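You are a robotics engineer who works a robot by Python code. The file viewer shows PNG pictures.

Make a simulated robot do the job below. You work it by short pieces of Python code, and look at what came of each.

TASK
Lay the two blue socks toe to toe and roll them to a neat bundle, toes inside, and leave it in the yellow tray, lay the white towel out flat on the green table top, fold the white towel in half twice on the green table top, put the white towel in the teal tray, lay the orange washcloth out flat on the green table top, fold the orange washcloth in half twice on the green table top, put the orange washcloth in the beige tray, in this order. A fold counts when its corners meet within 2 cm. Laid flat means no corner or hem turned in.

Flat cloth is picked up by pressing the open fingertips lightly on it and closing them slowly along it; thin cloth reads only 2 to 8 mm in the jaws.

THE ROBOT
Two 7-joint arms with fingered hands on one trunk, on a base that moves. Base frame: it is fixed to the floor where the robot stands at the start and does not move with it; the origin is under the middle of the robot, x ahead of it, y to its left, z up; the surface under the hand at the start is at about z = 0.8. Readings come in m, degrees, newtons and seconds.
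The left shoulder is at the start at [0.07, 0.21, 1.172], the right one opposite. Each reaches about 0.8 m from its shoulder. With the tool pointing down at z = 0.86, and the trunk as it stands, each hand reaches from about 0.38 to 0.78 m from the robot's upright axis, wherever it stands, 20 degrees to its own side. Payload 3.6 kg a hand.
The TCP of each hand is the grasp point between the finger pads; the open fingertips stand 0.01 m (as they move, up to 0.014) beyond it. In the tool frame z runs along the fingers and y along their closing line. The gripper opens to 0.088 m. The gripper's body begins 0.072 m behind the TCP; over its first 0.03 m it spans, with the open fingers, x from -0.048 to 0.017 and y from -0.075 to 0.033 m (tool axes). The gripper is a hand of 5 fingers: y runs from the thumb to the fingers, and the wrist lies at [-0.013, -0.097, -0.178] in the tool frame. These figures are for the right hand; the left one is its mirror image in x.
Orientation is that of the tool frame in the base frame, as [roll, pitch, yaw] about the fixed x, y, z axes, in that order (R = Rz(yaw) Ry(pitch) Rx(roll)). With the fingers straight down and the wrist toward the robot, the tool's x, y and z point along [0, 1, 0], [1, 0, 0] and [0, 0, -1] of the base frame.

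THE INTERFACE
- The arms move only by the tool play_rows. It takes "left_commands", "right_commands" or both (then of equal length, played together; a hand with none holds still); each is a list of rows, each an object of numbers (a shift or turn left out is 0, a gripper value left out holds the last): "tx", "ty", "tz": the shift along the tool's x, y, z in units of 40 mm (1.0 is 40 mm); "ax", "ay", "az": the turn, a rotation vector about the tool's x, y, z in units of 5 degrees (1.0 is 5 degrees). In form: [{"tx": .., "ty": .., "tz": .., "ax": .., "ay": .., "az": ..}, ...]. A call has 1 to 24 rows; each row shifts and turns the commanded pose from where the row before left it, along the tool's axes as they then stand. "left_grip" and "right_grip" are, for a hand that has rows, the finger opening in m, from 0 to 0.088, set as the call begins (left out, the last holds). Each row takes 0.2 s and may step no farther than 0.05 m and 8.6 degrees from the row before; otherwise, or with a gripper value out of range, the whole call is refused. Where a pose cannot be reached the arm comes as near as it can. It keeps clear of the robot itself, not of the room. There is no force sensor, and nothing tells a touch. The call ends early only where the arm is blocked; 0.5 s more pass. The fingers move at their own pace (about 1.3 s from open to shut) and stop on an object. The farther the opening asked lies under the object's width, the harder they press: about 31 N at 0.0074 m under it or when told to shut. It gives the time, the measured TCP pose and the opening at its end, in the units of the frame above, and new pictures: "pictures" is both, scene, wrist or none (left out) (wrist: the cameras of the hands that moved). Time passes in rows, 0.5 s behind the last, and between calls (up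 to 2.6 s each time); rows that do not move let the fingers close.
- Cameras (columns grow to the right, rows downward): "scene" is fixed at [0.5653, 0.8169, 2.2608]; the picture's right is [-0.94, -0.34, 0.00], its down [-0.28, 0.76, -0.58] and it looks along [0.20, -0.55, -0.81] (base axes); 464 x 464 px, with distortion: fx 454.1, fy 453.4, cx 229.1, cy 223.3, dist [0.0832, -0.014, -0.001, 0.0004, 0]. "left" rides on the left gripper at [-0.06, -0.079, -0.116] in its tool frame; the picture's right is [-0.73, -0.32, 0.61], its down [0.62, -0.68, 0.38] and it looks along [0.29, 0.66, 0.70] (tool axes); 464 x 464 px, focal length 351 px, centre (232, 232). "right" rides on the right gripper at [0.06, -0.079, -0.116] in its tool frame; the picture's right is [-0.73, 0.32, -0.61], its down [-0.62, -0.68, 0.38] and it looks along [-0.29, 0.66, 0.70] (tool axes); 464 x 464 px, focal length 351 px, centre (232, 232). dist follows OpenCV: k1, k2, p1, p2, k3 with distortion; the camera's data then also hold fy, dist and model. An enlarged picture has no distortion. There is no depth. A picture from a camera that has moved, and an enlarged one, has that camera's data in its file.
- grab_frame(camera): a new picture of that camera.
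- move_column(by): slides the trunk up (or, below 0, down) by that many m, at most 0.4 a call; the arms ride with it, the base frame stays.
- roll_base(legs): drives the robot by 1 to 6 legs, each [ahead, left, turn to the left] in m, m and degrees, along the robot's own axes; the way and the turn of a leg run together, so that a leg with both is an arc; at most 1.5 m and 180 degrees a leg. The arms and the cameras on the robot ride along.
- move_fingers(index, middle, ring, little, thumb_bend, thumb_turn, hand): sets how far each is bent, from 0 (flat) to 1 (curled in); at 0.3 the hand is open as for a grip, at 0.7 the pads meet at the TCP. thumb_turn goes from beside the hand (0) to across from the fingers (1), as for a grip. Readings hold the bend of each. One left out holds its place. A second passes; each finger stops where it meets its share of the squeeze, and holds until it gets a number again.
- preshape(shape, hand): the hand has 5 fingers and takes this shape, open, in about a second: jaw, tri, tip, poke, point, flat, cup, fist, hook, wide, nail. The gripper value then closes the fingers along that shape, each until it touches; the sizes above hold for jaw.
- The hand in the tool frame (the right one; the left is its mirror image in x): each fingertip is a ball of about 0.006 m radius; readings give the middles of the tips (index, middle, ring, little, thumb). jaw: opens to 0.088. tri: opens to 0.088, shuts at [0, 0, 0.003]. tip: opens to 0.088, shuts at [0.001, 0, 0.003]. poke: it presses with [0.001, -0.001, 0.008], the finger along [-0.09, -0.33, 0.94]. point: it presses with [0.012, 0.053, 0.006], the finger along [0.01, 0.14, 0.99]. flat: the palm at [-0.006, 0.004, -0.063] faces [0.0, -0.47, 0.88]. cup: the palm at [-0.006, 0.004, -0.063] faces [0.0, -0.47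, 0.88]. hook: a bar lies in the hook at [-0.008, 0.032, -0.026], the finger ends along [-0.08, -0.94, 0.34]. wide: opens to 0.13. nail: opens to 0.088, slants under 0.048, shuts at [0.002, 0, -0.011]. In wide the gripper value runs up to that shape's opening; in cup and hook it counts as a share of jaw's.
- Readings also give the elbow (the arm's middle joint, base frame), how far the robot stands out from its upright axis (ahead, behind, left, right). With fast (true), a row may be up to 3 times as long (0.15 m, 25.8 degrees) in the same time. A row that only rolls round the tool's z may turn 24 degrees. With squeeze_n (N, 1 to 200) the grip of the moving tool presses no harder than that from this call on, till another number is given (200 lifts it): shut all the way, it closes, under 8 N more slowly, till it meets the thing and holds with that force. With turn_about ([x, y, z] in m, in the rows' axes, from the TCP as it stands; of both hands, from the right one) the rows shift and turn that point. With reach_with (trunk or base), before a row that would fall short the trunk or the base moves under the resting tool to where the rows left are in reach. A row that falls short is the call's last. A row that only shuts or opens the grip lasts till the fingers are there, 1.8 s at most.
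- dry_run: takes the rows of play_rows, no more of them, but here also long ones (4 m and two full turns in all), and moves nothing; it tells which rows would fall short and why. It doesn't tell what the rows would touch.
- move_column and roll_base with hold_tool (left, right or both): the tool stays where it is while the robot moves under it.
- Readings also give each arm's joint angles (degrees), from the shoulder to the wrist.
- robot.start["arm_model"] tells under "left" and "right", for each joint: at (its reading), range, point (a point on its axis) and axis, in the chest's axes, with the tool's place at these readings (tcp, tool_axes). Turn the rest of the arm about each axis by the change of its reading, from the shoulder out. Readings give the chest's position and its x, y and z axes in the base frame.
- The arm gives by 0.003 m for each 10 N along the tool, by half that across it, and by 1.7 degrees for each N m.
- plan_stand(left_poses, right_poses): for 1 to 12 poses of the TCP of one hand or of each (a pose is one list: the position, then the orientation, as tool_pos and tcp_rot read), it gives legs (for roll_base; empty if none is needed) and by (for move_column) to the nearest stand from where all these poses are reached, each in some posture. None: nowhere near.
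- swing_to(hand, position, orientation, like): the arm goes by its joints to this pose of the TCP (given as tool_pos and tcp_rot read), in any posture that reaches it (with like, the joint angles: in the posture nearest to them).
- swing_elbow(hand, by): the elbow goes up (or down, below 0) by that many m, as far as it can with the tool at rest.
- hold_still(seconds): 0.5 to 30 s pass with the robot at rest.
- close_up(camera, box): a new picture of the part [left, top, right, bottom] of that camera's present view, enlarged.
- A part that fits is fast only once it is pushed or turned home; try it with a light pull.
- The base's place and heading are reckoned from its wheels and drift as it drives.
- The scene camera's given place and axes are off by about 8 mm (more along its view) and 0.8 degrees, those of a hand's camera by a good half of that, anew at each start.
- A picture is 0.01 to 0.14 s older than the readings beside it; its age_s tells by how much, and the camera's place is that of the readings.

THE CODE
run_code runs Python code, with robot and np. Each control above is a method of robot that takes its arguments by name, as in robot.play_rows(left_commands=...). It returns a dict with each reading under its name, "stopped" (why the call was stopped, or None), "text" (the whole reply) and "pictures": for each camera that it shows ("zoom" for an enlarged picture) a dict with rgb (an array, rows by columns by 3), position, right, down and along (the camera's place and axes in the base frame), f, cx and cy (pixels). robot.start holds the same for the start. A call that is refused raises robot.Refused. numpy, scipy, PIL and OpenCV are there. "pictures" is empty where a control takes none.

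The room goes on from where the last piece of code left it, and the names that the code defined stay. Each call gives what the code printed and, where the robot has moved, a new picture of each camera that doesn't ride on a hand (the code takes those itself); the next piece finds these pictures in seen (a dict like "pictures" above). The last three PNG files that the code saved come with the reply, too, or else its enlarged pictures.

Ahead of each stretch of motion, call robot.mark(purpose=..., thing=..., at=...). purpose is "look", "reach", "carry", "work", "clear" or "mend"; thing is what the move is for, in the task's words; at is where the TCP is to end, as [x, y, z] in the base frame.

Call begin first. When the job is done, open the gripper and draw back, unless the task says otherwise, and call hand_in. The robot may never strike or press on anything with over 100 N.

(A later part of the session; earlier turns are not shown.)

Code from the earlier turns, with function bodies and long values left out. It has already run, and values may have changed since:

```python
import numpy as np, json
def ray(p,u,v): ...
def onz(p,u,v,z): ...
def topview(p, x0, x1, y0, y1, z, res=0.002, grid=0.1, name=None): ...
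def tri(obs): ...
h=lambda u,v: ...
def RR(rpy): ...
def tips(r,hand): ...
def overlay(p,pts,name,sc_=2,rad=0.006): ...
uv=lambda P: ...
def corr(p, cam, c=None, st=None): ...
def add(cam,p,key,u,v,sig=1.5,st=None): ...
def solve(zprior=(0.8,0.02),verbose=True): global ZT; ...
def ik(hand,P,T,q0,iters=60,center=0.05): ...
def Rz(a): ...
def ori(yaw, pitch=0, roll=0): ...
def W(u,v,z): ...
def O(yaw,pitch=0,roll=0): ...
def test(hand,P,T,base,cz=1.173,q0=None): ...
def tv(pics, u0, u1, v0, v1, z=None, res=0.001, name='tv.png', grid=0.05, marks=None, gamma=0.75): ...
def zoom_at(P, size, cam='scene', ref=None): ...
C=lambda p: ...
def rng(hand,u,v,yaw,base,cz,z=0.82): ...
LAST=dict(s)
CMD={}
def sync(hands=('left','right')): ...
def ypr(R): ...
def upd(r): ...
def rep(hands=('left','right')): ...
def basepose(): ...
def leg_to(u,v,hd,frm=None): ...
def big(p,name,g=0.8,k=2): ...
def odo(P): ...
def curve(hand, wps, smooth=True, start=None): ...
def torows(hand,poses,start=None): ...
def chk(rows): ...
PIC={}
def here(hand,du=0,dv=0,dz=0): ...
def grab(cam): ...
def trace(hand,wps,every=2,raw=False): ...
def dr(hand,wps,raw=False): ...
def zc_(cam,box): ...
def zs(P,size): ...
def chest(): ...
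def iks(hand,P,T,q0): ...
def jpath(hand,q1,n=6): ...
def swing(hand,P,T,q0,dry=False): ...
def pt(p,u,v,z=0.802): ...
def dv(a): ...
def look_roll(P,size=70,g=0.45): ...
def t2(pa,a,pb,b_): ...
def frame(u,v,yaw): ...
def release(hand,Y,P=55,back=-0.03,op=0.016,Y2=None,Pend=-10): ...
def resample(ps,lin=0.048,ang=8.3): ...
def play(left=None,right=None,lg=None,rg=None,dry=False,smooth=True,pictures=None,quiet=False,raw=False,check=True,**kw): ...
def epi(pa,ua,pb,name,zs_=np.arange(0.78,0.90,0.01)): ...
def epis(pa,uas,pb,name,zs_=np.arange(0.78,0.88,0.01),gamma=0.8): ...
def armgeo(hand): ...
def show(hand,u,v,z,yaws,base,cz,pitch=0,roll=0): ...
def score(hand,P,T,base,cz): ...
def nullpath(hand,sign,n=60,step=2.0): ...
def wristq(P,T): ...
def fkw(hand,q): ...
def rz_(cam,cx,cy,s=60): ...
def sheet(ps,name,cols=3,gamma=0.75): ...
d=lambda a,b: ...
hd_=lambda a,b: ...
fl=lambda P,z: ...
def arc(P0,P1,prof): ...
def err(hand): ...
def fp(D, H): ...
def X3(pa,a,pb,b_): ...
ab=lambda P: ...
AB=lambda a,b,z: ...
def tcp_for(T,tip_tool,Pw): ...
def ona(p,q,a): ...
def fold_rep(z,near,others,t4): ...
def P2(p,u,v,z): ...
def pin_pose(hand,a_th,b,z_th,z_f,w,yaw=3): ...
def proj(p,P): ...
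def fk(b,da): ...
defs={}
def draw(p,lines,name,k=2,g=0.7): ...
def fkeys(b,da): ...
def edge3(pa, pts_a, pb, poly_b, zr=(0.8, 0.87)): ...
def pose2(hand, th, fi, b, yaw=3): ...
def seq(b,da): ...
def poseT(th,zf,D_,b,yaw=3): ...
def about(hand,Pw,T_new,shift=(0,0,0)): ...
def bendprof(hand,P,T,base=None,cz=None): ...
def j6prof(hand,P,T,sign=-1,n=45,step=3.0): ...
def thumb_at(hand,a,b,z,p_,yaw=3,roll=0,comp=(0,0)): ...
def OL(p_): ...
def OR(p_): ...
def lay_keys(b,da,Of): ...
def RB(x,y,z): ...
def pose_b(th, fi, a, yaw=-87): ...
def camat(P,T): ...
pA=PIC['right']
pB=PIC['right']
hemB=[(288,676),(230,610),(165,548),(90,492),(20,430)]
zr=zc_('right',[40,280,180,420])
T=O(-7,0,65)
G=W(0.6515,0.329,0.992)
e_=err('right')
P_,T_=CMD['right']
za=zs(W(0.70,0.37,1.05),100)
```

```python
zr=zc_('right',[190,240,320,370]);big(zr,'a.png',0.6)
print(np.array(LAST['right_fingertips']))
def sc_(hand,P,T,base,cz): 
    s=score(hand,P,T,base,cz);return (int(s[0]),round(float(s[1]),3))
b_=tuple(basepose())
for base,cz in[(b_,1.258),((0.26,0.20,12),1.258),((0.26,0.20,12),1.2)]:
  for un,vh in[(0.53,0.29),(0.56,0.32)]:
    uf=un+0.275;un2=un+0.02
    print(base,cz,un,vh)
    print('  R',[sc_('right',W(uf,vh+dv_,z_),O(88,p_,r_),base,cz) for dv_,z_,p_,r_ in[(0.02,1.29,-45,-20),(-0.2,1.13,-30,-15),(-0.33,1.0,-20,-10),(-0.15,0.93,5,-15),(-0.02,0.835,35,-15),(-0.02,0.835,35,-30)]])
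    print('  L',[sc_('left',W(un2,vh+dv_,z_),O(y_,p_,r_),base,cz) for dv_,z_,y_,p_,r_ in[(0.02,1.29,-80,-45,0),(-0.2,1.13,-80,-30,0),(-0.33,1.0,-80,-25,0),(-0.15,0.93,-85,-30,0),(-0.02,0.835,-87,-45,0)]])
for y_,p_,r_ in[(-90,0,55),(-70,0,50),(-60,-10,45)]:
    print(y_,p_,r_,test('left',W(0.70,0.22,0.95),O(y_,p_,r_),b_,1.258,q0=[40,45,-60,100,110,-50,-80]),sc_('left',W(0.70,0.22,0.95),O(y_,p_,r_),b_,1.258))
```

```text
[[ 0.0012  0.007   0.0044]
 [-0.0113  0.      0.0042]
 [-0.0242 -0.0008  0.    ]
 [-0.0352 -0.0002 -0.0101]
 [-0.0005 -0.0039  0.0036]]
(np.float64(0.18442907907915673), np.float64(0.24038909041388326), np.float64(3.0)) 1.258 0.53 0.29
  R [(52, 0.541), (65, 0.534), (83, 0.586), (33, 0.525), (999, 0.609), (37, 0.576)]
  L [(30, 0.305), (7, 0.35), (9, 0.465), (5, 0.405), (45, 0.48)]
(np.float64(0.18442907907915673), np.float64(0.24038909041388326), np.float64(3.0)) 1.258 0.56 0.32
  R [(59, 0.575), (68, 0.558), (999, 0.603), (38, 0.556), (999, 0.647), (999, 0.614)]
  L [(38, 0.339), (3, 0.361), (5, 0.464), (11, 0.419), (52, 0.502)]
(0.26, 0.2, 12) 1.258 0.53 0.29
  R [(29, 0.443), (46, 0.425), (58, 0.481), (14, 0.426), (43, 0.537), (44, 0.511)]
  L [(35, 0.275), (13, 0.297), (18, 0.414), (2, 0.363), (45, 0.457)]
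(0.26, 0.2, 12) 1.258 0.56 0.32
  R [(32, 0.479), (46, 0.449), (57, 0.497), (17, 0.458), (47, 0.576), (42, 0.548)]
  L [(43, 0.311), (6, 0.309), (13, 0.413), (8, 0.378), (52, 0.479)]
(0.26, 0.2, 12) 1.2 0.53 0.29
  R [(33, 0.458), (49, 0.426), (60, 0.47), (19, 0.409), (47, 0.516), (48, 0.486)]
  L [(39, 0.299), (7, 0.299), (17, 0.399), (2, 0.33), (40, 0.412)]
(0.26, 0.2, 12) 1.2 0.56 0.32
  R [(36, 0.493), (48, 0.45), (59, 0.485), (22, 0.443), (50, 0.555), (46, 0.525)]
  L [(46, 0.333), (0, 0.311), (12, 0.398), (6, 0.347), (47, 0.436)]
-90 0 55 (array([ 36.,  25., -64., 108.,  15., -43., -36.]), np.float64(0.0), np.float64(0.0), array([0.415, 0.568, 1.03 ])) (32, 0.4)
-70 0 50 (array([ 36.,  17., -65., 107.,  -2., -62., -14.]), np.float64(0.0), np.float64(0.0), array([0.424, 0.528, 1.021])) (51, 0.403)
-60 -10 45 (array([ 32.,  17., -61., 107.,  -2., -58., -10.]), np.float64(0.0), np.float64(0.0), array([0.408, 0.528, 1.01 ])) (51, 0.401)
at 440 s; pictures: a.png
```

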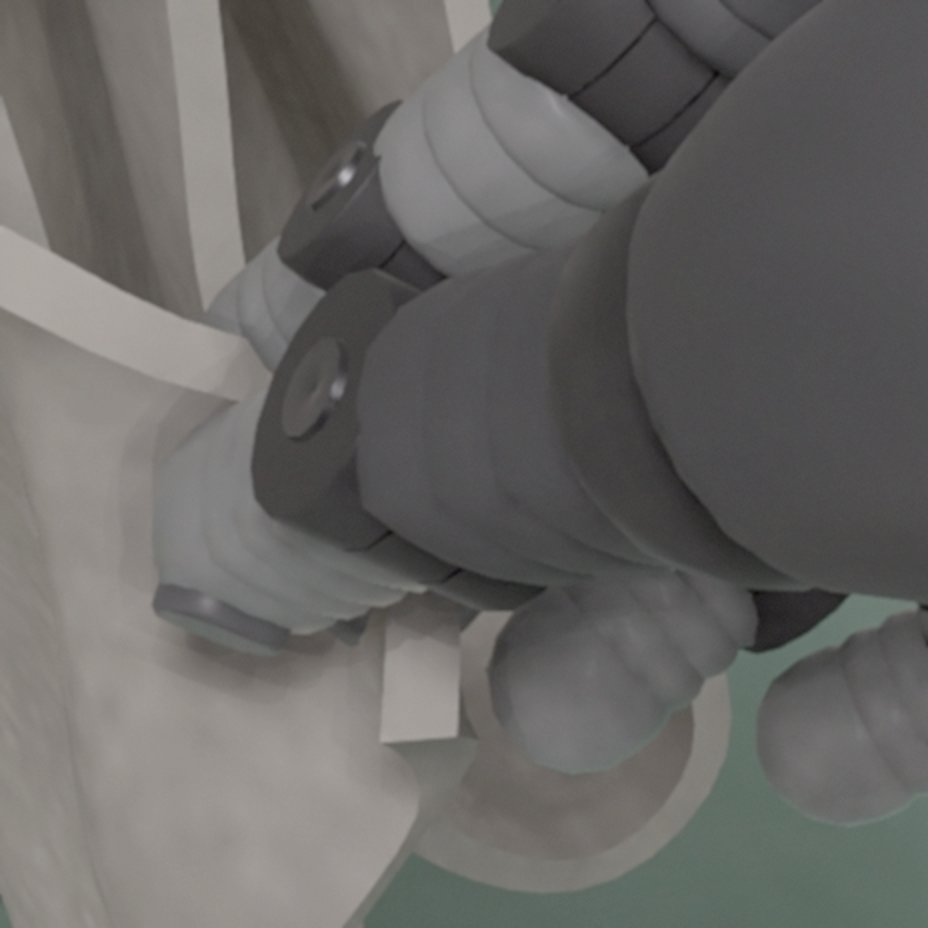

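```python
import inspect
print(list(defs.keys()))
rep()
ps=grab('scene'); pl=grab('left'); pr=grab('right')
big(ps,'s.png'); big(pl,'l.png'); big(pr,'r.png')
```

```text
['proj', 'ray', 'onz', 'topview', 'tri', 'RR', 'tips', 'overlay', 'corr', 'add', 'solve', 'fk', 'ik', 'Rz', 'ori', 'W', 'O', 'test', 'tv', 'zoom_at', 'rng', 'sync', 'ypr', 'upd', 'rep', 'basepose', 'leg_to', 'big', 'odo', 'curve', 'torows', 'chk', 'play', 'here', 'grab', 'trace', 'dr', 'zc_', 'zs', 'chest', 'iks', 'jpath', 'swing', 'pt', 'dv', 'look_roll', 't2', 'frame', 'release', 'resample', 'epi', 'epis', 'armgeo', 'score', 'show', 'nullpath', 'wristq', 'fkw', 'rz_', 'sheet', 'arc', 'err', 'fp', 'X3', 'tcp_for', 'ona', 'fold_rep', 'P2', 'pin_pose', 'draw']
t 438.9 stopped None base [0.184 0.24  3.   ] chest z 1.2593
  left [0.7185 0.352  1.1766] [-15.2 -36.2  -1.7] err mm [-1.5  2.   1.6] w 0.0028 q [58, 45, -53, 131, 20, -70, 58] elb [0.441 0.662 1.149] bend [0.65, 0.66, 0.7, 0.71, 0.69, 1.0] tipz [1.1794 1.179  1.1779 1.1861 1.1726]
  right [0.6262 0.2967 1.0939] [  0.1 -15.2  50. ] err mm [ 1.2  1.7 -1.1] w 0.0001 q [29, 23, -50, 138, 2, -78, 94] elb [ 0.427 -0.056  1.013] bend [0.64, 0.71, 0.72, 0.72, 0.18, 1.0] tipz [1.0933 1.0826 1.0752 1.0732 1.0906]
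at 440 s; pictures: s.png, l.png, r.png
```

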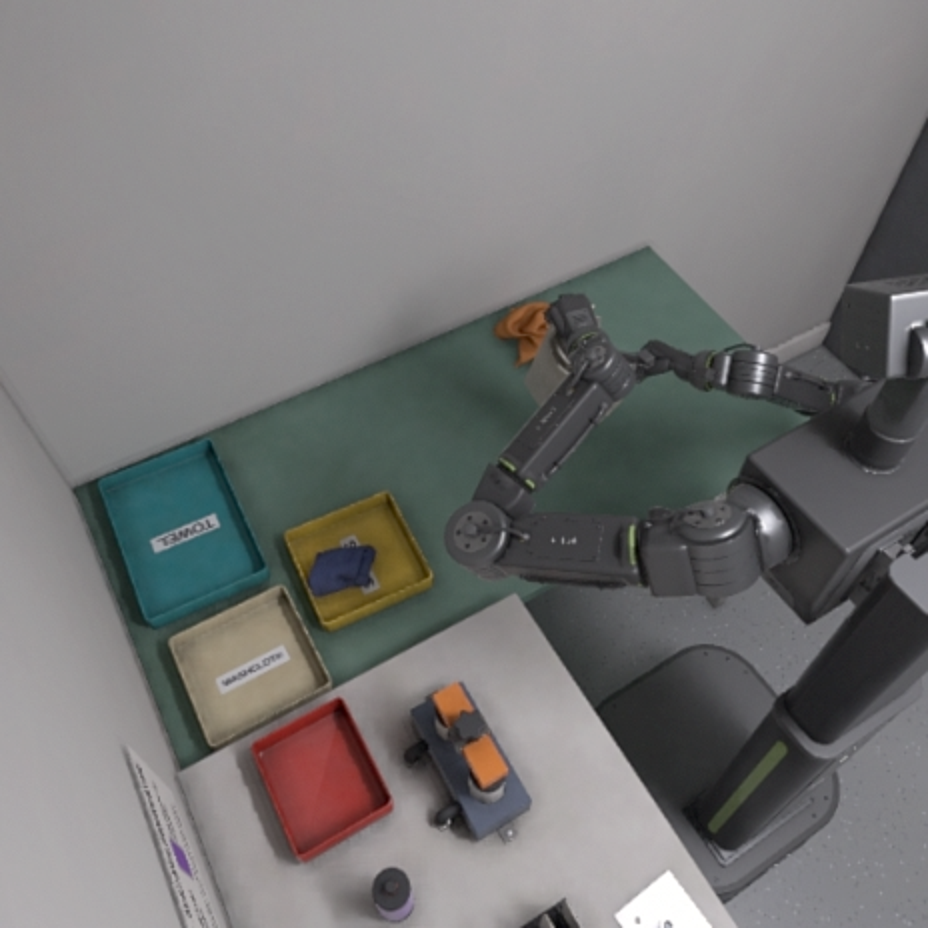

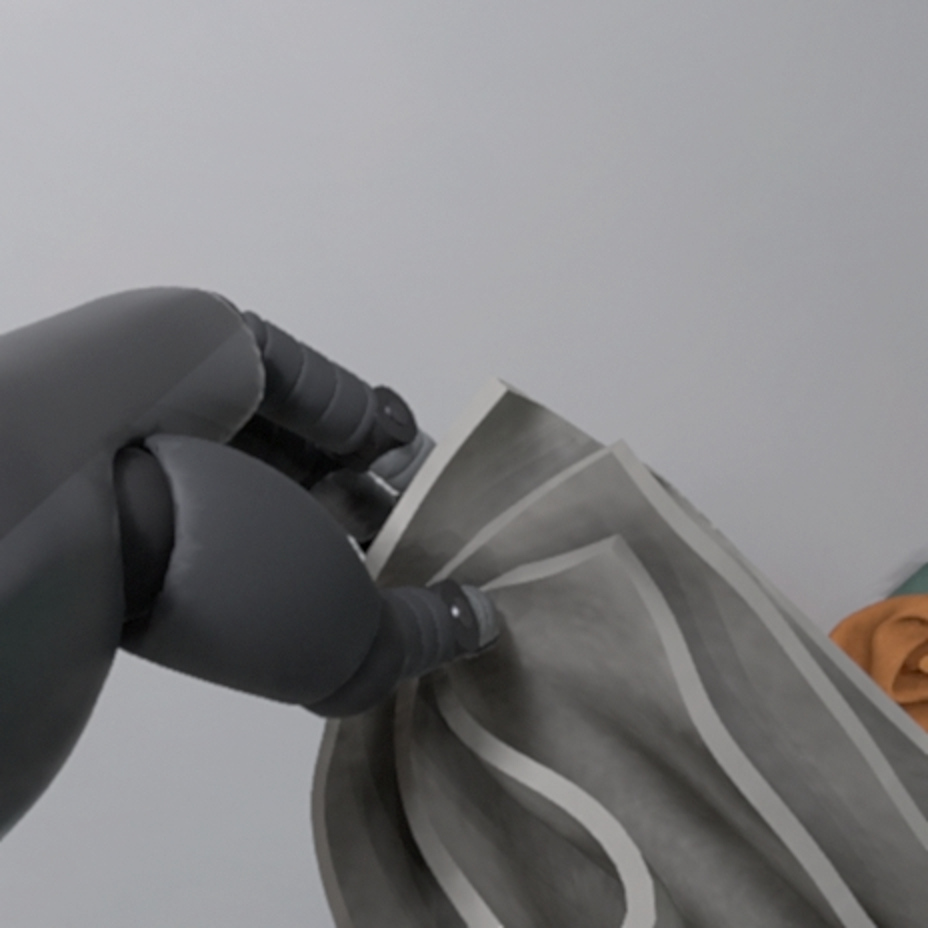

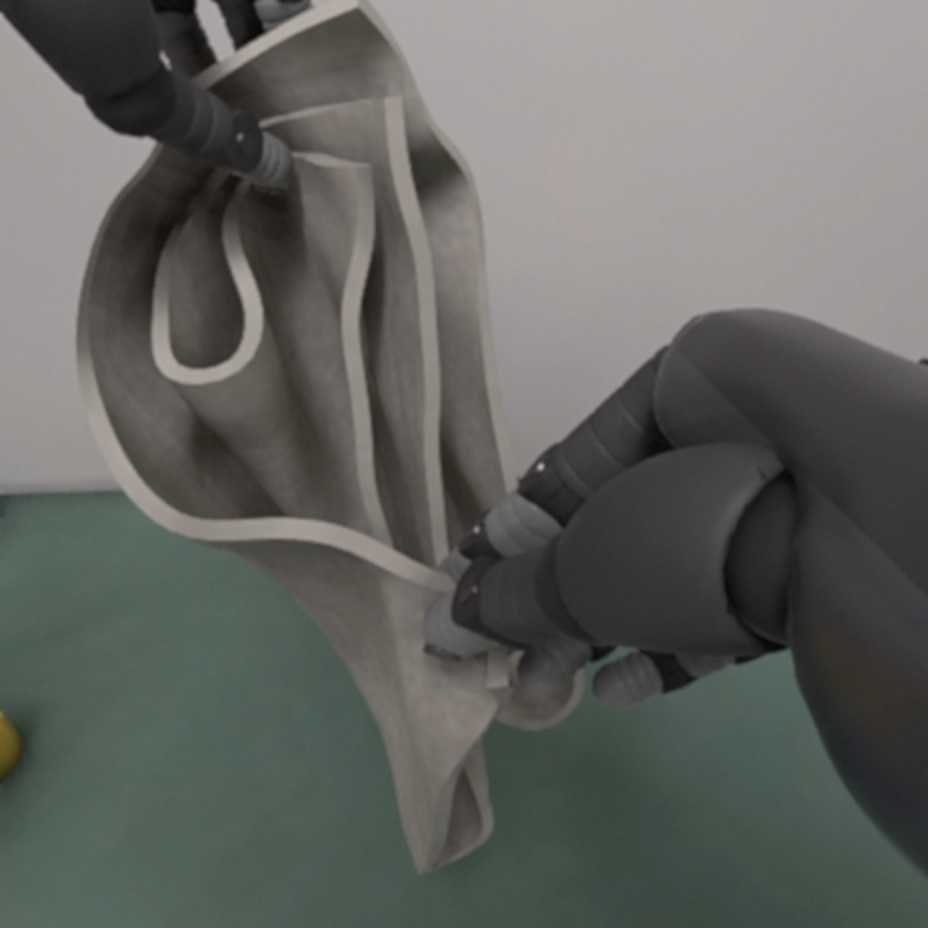

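```python
wr=[(6,W(0.70,0.21,1.15),O(40,-28,25)),(7,W(0.76,0.14,1.24),O(80,-40,0))]
trace('right',wr); print(dr('right',wr))
for T in [O(-30,-36,10),O(-50,-20,30),O(-60,-10,40)]:
    wl=[(10,W(0.64,0.33,1.05),T)]
    trace('left',wl,every=10); print(dr('left',wl))
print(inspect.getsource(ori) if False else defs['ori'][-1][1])
```

```text
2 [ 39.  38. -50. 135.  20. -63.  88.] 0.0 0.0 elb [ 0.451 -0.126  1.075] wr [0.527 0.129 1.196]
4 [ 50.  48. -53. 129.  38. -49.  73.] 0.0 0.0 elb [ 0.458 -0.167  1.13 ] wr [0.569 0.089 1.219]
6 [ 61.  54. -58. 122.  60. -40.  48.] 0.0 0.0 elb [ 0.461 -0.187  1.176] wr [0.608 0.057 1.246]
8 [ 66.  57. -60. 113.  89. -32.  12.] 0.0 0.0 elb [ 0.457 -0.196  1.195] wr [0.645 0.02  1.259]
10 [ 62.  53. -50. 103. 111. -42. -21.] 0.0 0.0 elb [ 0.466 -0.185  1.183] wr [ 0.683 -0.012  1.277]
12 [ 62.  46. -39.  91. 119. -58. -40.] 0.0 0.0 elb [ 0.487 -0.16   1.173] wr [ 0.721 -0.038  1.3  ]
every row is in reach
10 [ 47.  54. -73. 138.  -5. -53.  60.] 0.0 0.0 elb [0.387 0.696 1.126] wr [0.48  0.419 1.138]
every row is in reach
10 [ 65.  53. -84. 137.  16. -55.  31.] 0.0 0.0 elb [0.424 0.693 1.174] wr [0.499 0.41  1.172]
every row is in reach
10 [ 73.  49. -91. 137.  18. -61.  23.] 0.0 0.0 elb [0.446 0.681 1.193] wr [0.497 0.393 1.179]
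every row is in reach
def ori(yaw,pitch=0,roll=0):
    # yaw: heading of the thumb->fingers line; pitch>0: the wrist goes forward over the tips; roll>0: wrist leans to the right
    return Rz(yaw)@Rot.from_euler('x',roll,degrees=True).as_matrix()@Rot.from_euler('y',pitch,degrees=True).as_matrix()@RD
at 440 s; pictures: scene
```

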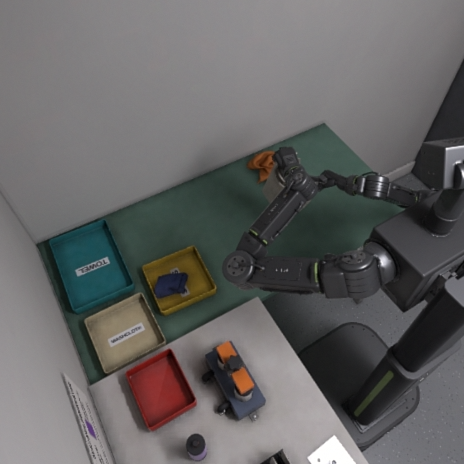

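```python
robot.mark(purpose='mend',thing='white towel',at=W(0.76,0.14,1.24).tolist())
r=play(right=wr,pictures='wrist')
pl=grab('left')
big(PIC['right'],'r.png'); big(pl,'l.png')
```

```text
!!! time: 443.4
left_tool_pos: [0.7751, -0.196, 1.1774]
left_tcp_rot: [143.6, 2.2, 34.9]
left_width: 0.0029
left_shape: jaw
left_bend: [0.63, 0.69, 0.71, 0.71, 0.7, 1.0]
left_fingertips: [[-0.0091, 0.0126, 0.0044], [0.0089, 0.0071, 0.0025], [0.023, 0.0019, -0.0007], [0.0356, 0.004, -0.0102], [-0.0051, -0.0042, 0.0011]]
left_joint angles: [58.3, 44.2, -53.4, 130.9, 20.1, -70.3, 58.3]
left_elbow: [0.7666, 0.2233, 1.1509]
right_tool_pos: [0.6729, -0.3682, 1.2249]
right_tcp_rot: [140.3, -4.2, 124.7]
right_width: 0.0001
right_shape: jaw
right_bend: [0.59, 0.72, 0.72, 0.72, 0.32, 1.0]
right_fingertips: [[0.001, 0.0107, 0.0047], [-0.0089, -0.0015, 0.0028], [-0.0242, -0.0008, 0.0], [-0.0352, -0.0002, -0.0101], [0.0034, 0.0013, 0.0038]]
right_joint angles: [60.5, 44.8, -37.0, 91.8, 116.4, -58.7, -38.2]
right_elbow: [0.2722, -0.4333, 1.168]
right joints allow a turn about the tool's z of: [180.0, -40.0]
trunk travel left (down, up): [-0.795, 0.145]
robot x, y, heading: [0.2958, 0.0656, -37.0]
stands out: [0.609, 0.267, 0.481, 0.492]
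chest position: [0.2988, 0.0629, 1.2592]
chest axes: [[0.7982, -0.6024, -0.0029], [0.6024, 0.7982, 0.0004], [0.0021, -0.0021, 1.0]]
stopped in row 13 (right hand): the arm was blocked; the commanded pose is now the measured one
t 443.4 stopped stopped in row 13 (right hand): the arm was blocked; the commanded pose is now the measured one base [0.184 0.24  3.   ] chest z 1.2592
  right [0.7521 0.1505 1.2249] [ 74.7 -39.7   4.2] err mm [ -7.9  10.5 -15.1] w 0.0001 q [60, 45, -37, 92, 116, -59, -38] elb [ 0.487 -0.157  1.168] bend [0.59, 0.72, 0.72, 0.72, 0.32, 1.0] tipz [1.2282 1.2211 1.2226 1.2299 1.2231]
Traceback (most recent call last):
  File "code267", line 2, in <module>
    r=play(right=wr,pictures='wrist')
  File "code76", line 39, in play
    print('!!!',r['text']);rep(tuple(ps));raise RuntimeError('short')
                                          ^^^^^^^^^^^^^^^^^^^^^^^^^^^
RuntimeError: short
at 443 s; pictures: scene
```

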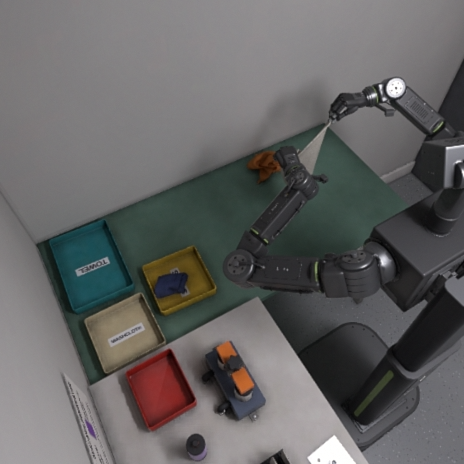

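```python
sync()
pl=grab('left');pr=grab('right')
big(pr,'r.png'); big(pl,'l.png'); big(zc_('scene',[260,70,400,210]),'s.png')
rep()
```

```text
t 443.4 stopped stopped in row 13 (right hand): the arm was blocked; the commanded pose is now the measured one base [0.184 0.24  3.   ] chest z 1.2592
  left [0.7197 0.3481 1.1774] [-15.1 -36.4  -2.2] err mm [0. 0. 0.] w 0.0029 q [58, 44, -53, 131, 20, -70, 58] elb [0.444 0.664 1.151] bend [0.63, 0.69, 0.71, 0.71, 0.7, 1.0] tipz [1.1817 1.1793 1.1782 1.1866 1.1742]
  right [0.7521 0.1505 1.2249] [ 74.7 -39.7   4.2] err mm [0. 0. 0.] w 0.0001 q [60, 45, -37, 92, 116, -59, -38] elb [ 0.487 -0.157  1.168] bend [0.59, 0.72, 0.72, 0.72, 0.32, 1.0] tipz [1.2282 1.2211 1.2226 1.2299 1.2231]
at 444 s; pictures: r.png, l.png, s.png
```

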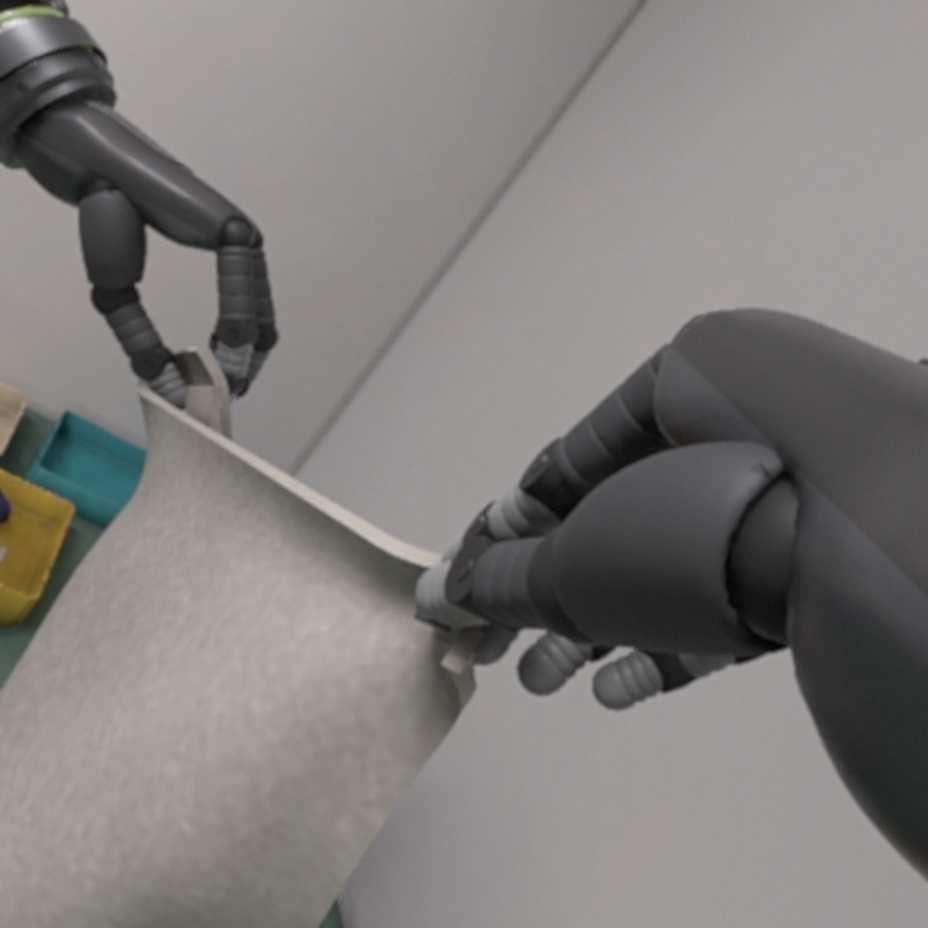

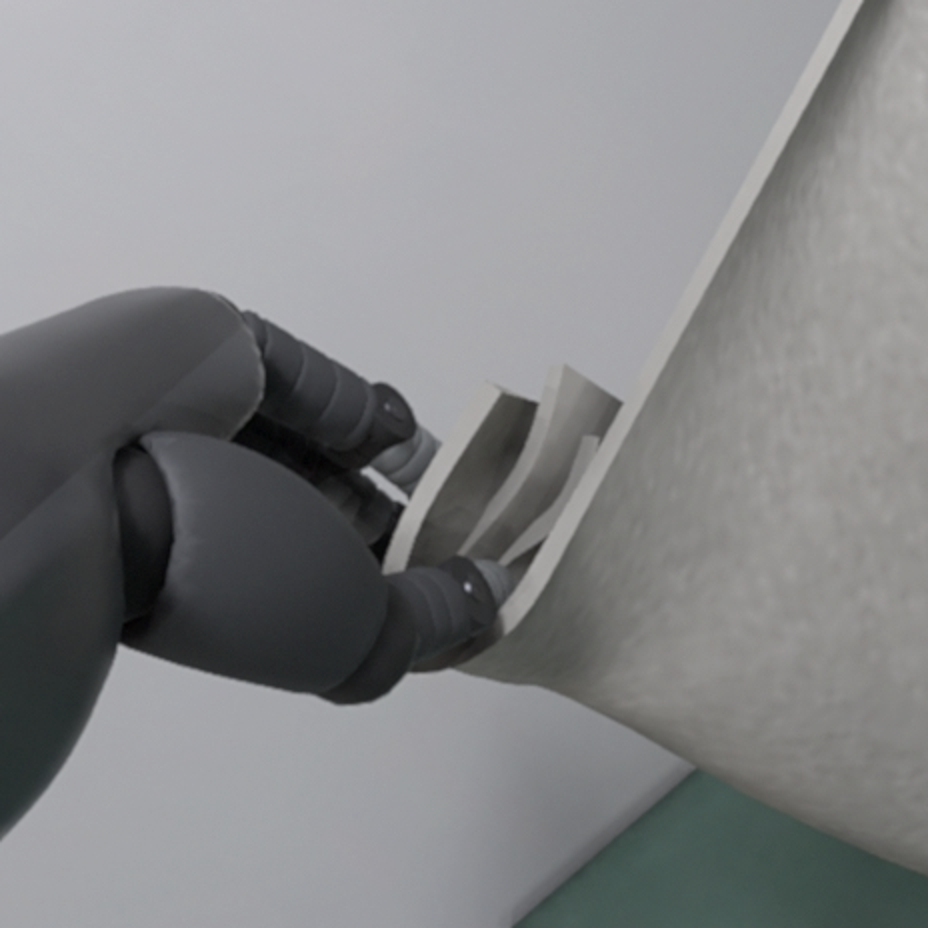

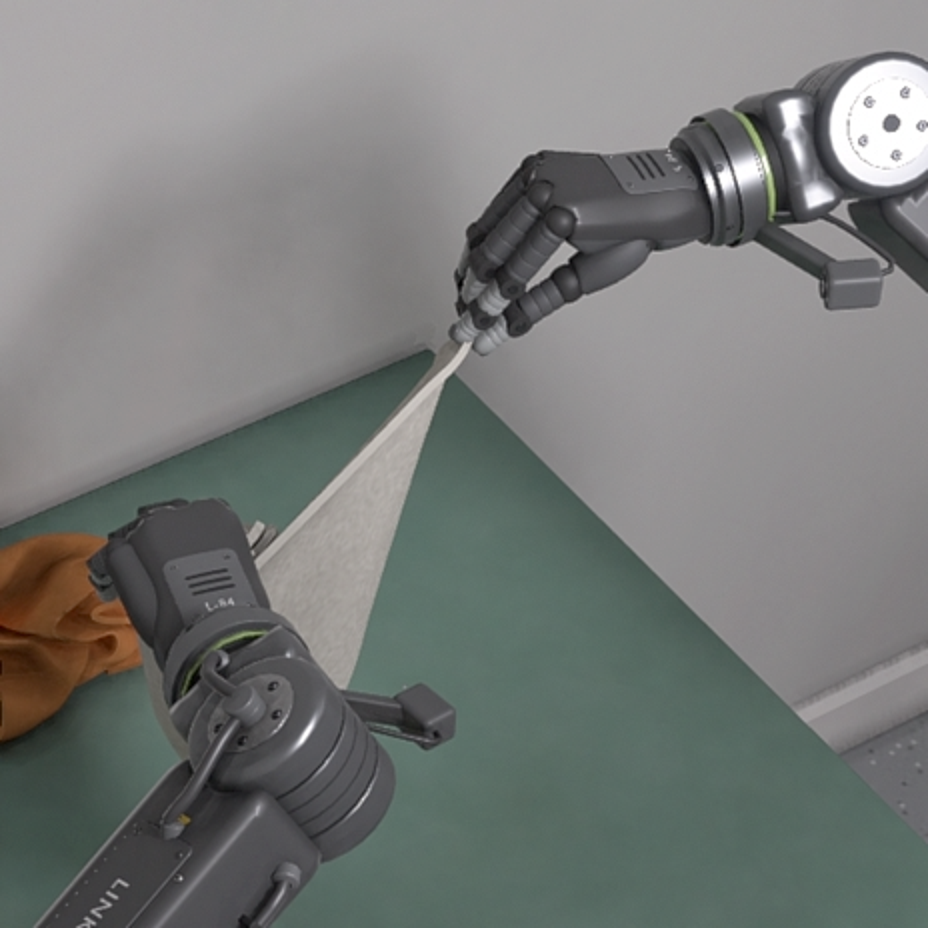

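```python
def camL(P,T):
    return dict(position=P+T@np.array([-0.06,-0.079,-0.116]),right=T@np.array([-0.73,-0.32,0.61]),down=T@np.array([0.62,-0.68,0.38]),along=T@np.array([0.29,0.66,0.70]),f=351.,cx=232.,cy=232.)
def pxL(P,T,X):
    c=camL(P,T);dd=X-c['position'];z=dd@c['along'];return np.round([232+351*dd@c['right']/z,232+351*dd@c['down']/z]),round(z,3)
for P,T in [(W(0.64,0.33,1.03),O(-50,-20,30)),(W(0.64,0.32,1.02),O(-60,-10,20)),(W(0.66,0.32,1.02),O(-70,-10,20)),(W(0.66,0.32,1.0),O(-70,-20,20))]:
    print(ypr(T),[pxL(P,T,X) for X in (W(0.73,0.16,0.95),W(0.75,0.15,1.2),W(0.75,0.15,0.8),P)]);trace('left',[(10,P,T)],every=10)
```

```text
[-50. -20.  30.] [(array([314., 136.]), np.float64(0.312)), (array([15., 56.]), np.float64(0.276)), (array([434., 176.]), np.float64(0.368)), (array([236., 296.]), np.float64(0.151))]
10 [ 61.  53. -83. 136.  13. -53.  31.] 0.0 0.0 elb [0.417 0.691 1.16 ] wr [0.499 0.41  1.152]
[-60. -10.  20.] [(array([259., 159.]), np.float64(0.322)), (array([-72.,  33.]), np.float64(0.232)), (array([357., 205.]), np.float64(0.409)), (array([236., 296.]), np.float64(0.151))]
10 [ 69.  50. -85. 129.  39. -50.  19.] 0.0 0.0 elb [0.439 0.683 1.183] wr [0.54  0.408 1.173]
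[-70. -10.  20.] [(array([255., 175.]), np.float64(0.321)), (array([-82.,  61.]), np.float64(0.231)), (array([353., 221.]), np.float64(0.407)), (array([236., 296.]), np.float64(0.151))]
10 [ 70.  50. -84. 121.  56. -41.  -3.] 0.0 0.0 elb [0.441 0.683 1.188] wr [0.577 0.424 1.173]
[-70. -20.  20.] [(array([260., 193.]), np.float64(0.321)), (array([-42.,  76.]), np.float64(0.264)), (array([368., 250.]), np.float64(0.387)), (array([236., 296.]), np.float64(0.151))]
10 [ 69.  54. -91. 119.  57. -22.  -7.] 0.0 0.0 elb [0.424 0.695 1.186] wr [0.576 0.451 1.13 ]
at 444 s; pictures: none, as the robot has not moved
```

```python
robot.mark(purpose='mend',thing='white towel',at=W(0.66,0.33,1.03).tolist())
Tl=CMD['left'][1]
wl=[(3,here('left',0,-0.008,0.004),Tl),(3,here('left',0,0.0,0.03),O(-22,-35,0)),(9,W(0.66,0.33,1.03),O(-68,-18,20))]
r=play(left=wl,lg=0.05,pictures='wrist')
PA=PIC['left'];big(PA,'l.png'); PAs=zc_('scene',[260,70,400,210]);big(PAs,'s.png'); big(grab('right'),'r.png')
```

```text
t 447.9 stopped None base [0.184 0.24  3.   ] chest z 1.2586
  left [0.6601 0.3303 1.0295] [-68.  -17.9  19.8] err mm [ 0.1  0.3 -0.5] w 0.0495 q [58, 55, -71, 123, 60, -36, -12] elb [0.404 0.697 1.16 ] bend [0.47, 0.47, 0.47, 0.47, 0.48, 1.0] tipz [1.034  1.0389 1.0465 1.0601 1.0182]
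at 449 s; pictures: scene, l.png, s.png, r.png
```

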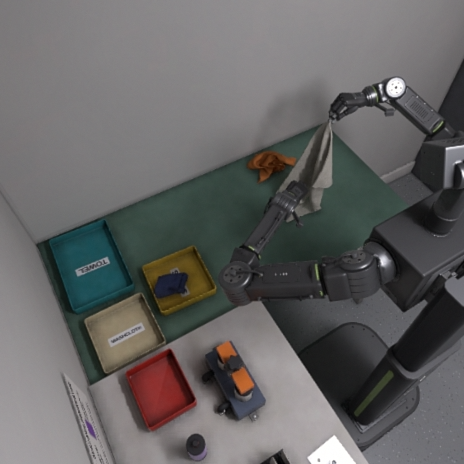

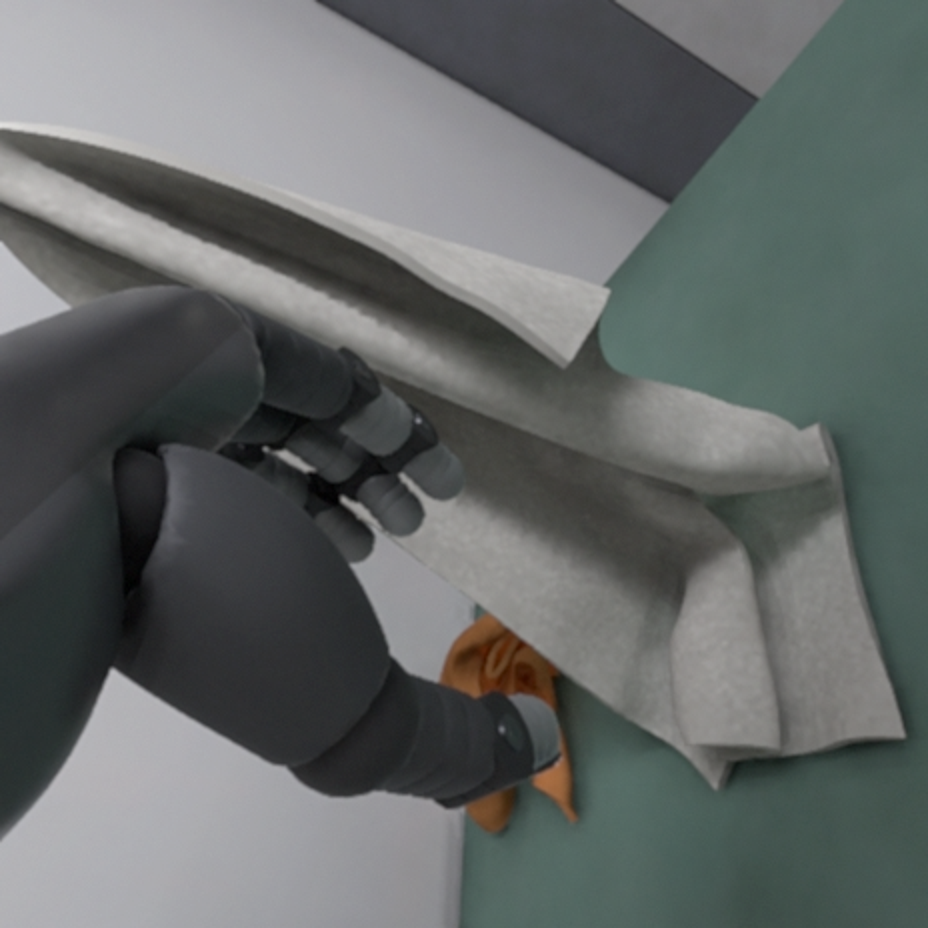

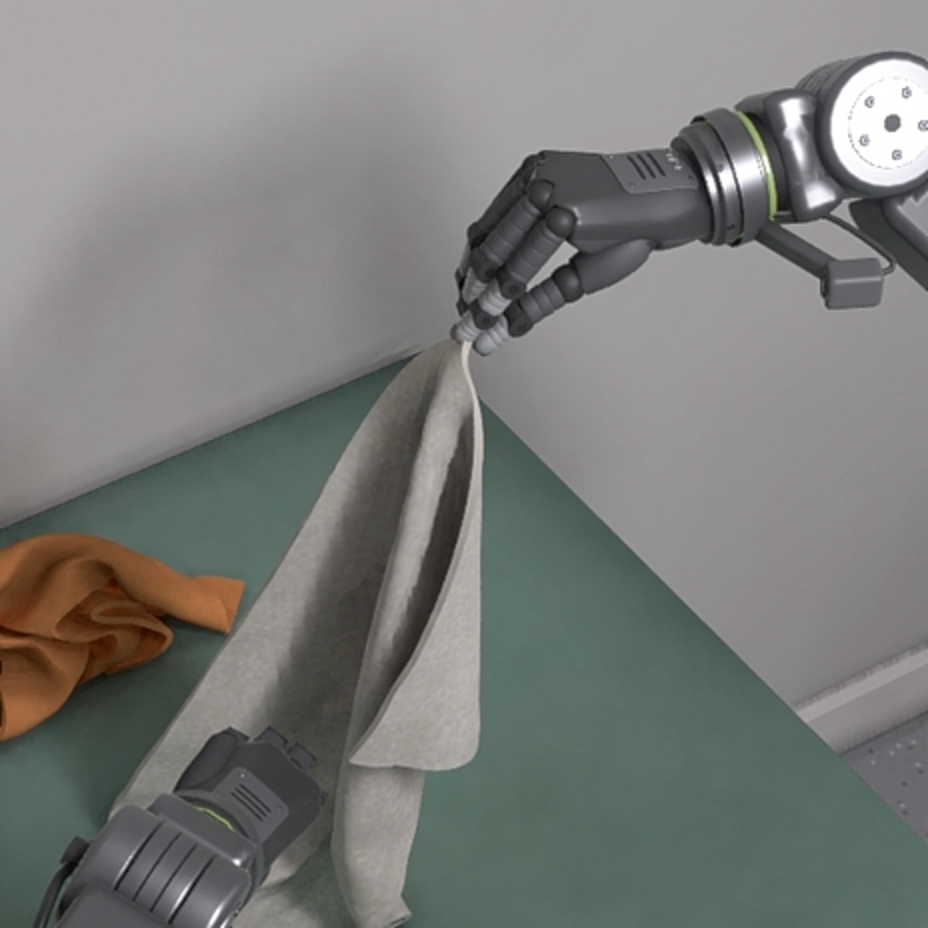

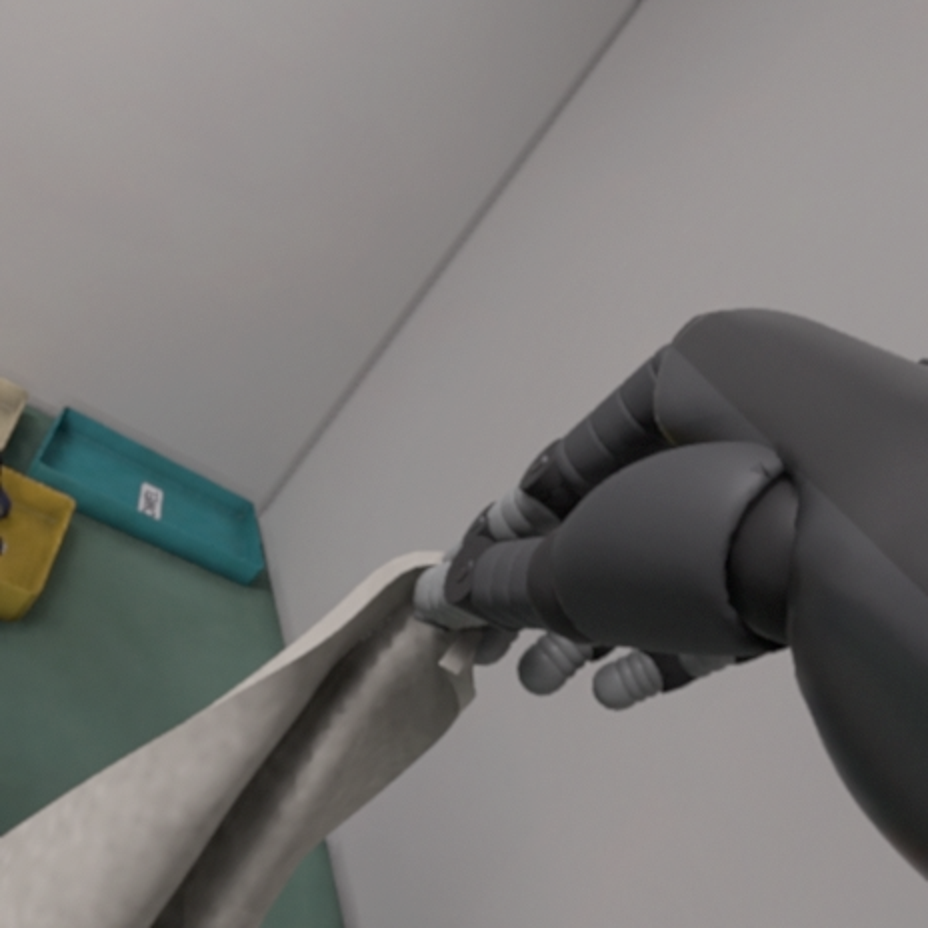

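```python
print('corner',t2(PA,(567,366),PAs,(351,764)))
print('fold',t2(PA,(609,291),PAs,(472,764)))
print('T2?',t2(PA,(822,424),PAs,(411,915)))
epis(PA,[(567,366),(609,291),(520,330),(440,281),(330,222)],PAs,'e.png',zs_=np.arange(0.92,1.07,0.01))
PAz=zc_('left',[180,90,340,250]);big(PAz,'z.png')
```

```text
corner (array([0.707, 0.208, 0.975]), 0.0112)
fold (array([0.701, 0.135, 0.945]), 0.0011)
T2? (array([0.71 , 0.143, 0.8  ]), 0.0013)
at 451 s; pictures: e.png, z.png
```

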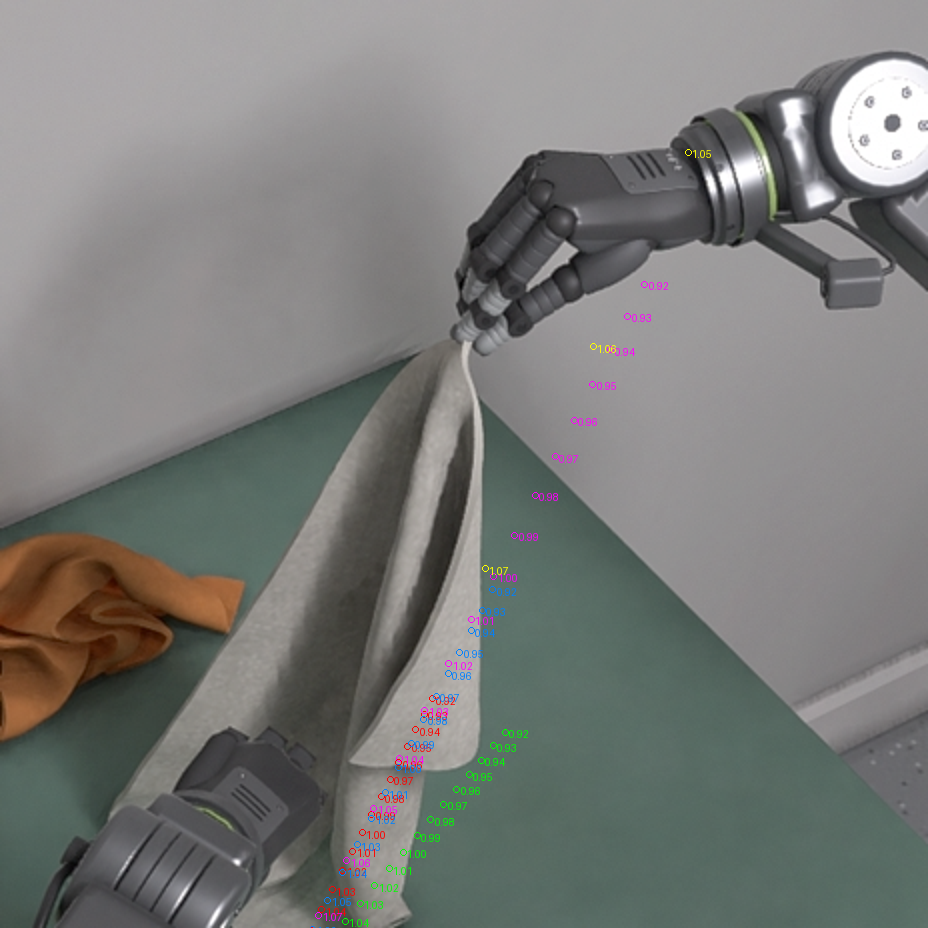

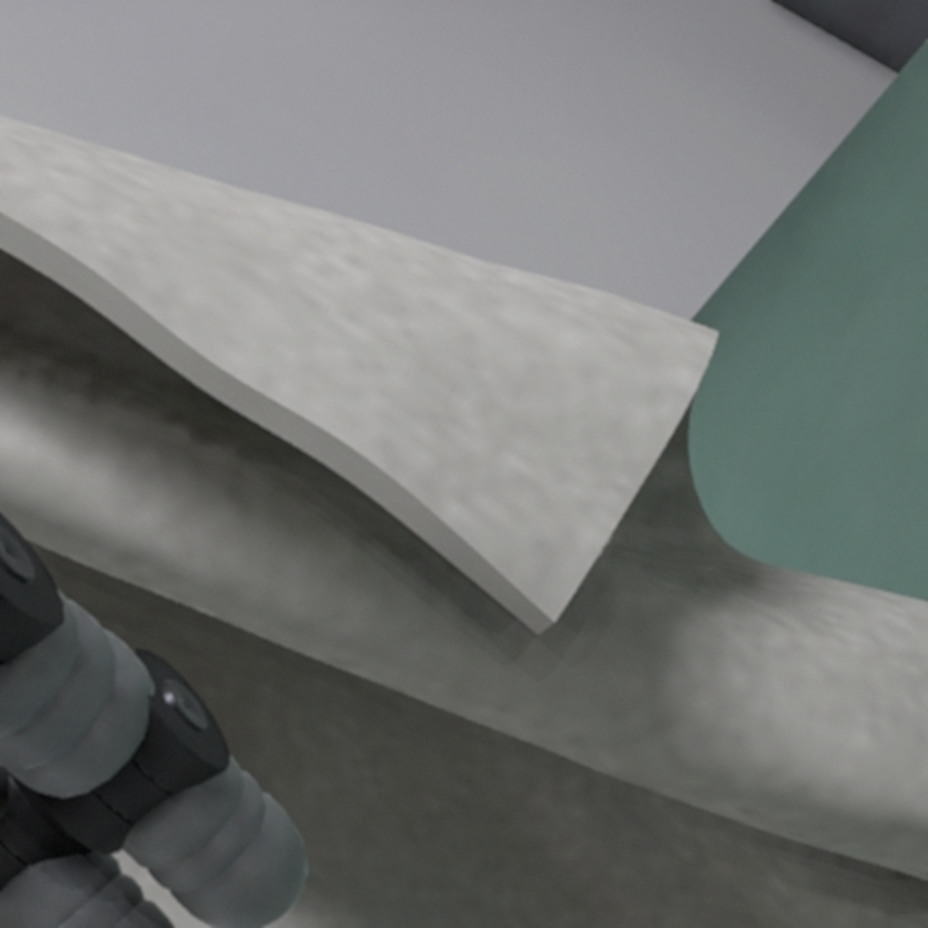

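```python
PA=grab('left');big(PA,'l.png'); PAs=zc_('scene',[280,140,360,220]);big(PAs,'s.png')
```

```text
at 451 s; pictures: l.png, s.png
```

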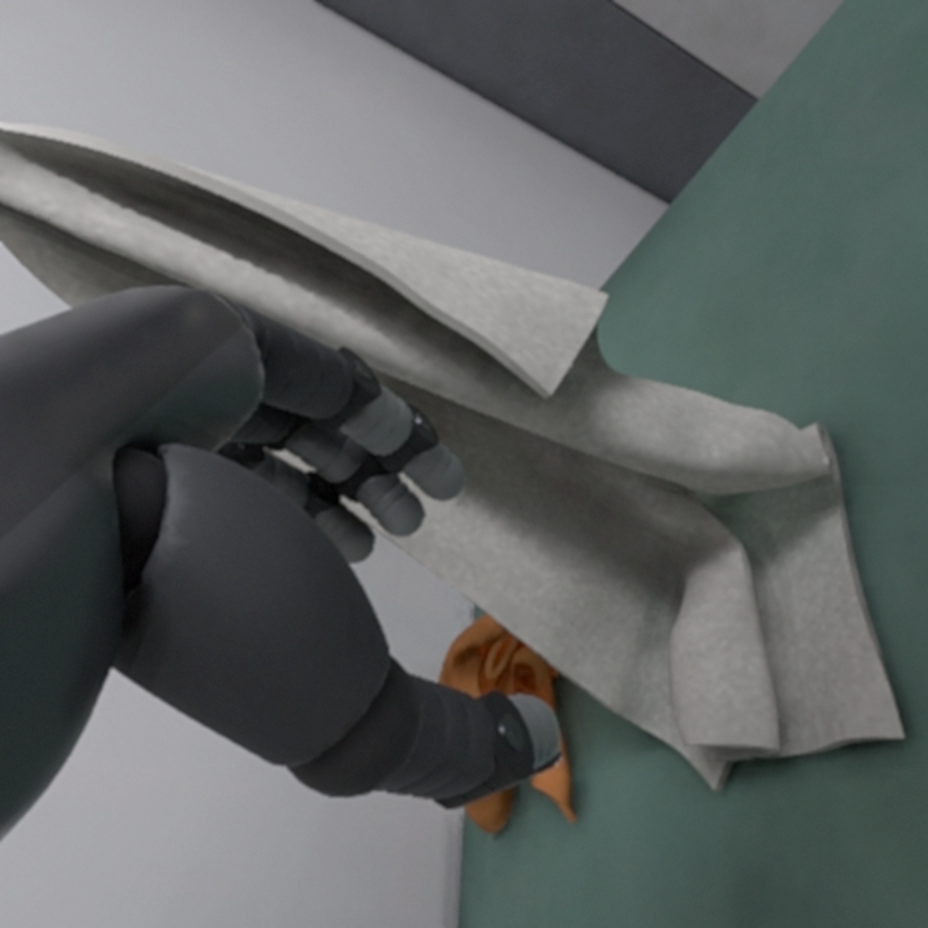

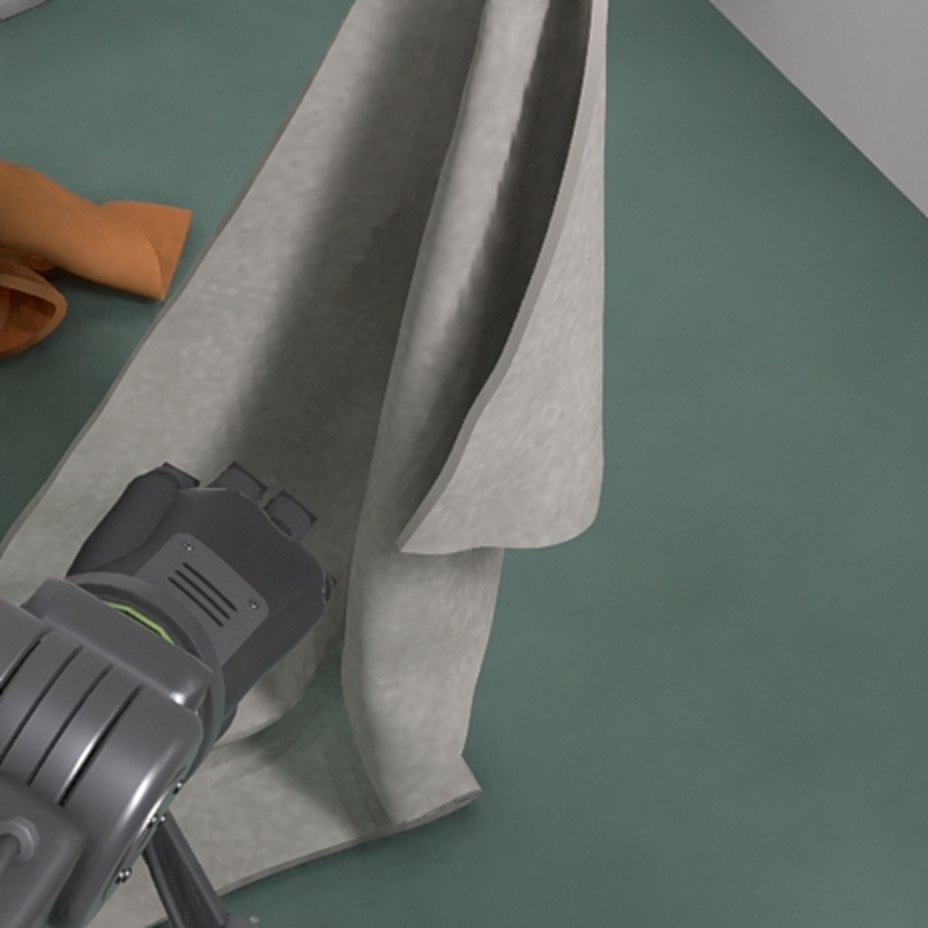

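```python
print('corner',t2(PA,(549,397),PAs,(401,549)))
print('fold',t2(PA,(607,294),PAs,(585,533)))
hemS=[(401,549),(440,490),(480,410),(520,320),(555,220),(580,120),(598,10)]
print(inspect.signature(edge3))
try:
    E=edge3(PA,[(520,372),(470,332),(420,298),(360,258),(300,224),(220,186)],PAs,hemS,zr=(0.95,1.2))
    for e in E: print(e)
except Exception as ex: print(ex)
# the ridge behind the flap (left silhouette)
ridS=[(385,820),(350,740),(343,680),(352,600),(362,520),(378,430),(400,330),(425,230),(455,110),(483,10)]
try:
    E=edge3(PA,[(640,473),(560,445),(480,413),(400,380)],PAs,ridS,zr=(0.82,1.15))
    for e in E: print(e)
except Exception as ex: print(ex)
epis(PA,[(549,397),(470,332),(360,258),(560,445),(480,413)],PAs,'e.png',zs_=np.arange(0.88,1.10,0.01))
```

```text
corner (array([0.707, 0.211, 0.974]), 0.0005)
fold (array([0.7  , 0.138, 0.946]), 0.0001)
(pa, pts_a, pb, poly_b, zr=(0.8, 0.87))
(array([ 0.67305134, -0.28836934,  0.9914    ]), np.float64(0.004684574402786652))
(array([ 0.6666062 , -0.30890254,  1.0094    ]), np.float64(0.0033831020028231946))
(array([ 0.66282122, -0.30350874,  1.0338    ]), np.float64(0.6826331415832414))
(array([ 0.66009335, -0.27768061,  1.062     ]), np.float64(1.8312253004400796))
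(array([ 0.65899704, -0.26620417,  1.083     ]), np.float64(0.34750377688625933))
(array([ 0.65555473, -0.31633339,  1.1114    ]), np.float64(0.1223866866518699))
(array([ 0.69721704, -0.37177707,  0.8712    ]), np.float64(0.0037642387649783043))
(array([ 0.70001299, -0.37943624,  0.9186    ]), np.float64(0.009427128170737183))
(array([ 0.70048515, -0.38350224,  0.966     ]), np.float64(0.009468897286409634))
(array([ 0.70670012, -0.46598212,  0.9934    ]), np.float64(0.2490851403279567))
at 451 s; pictures: e.png
```

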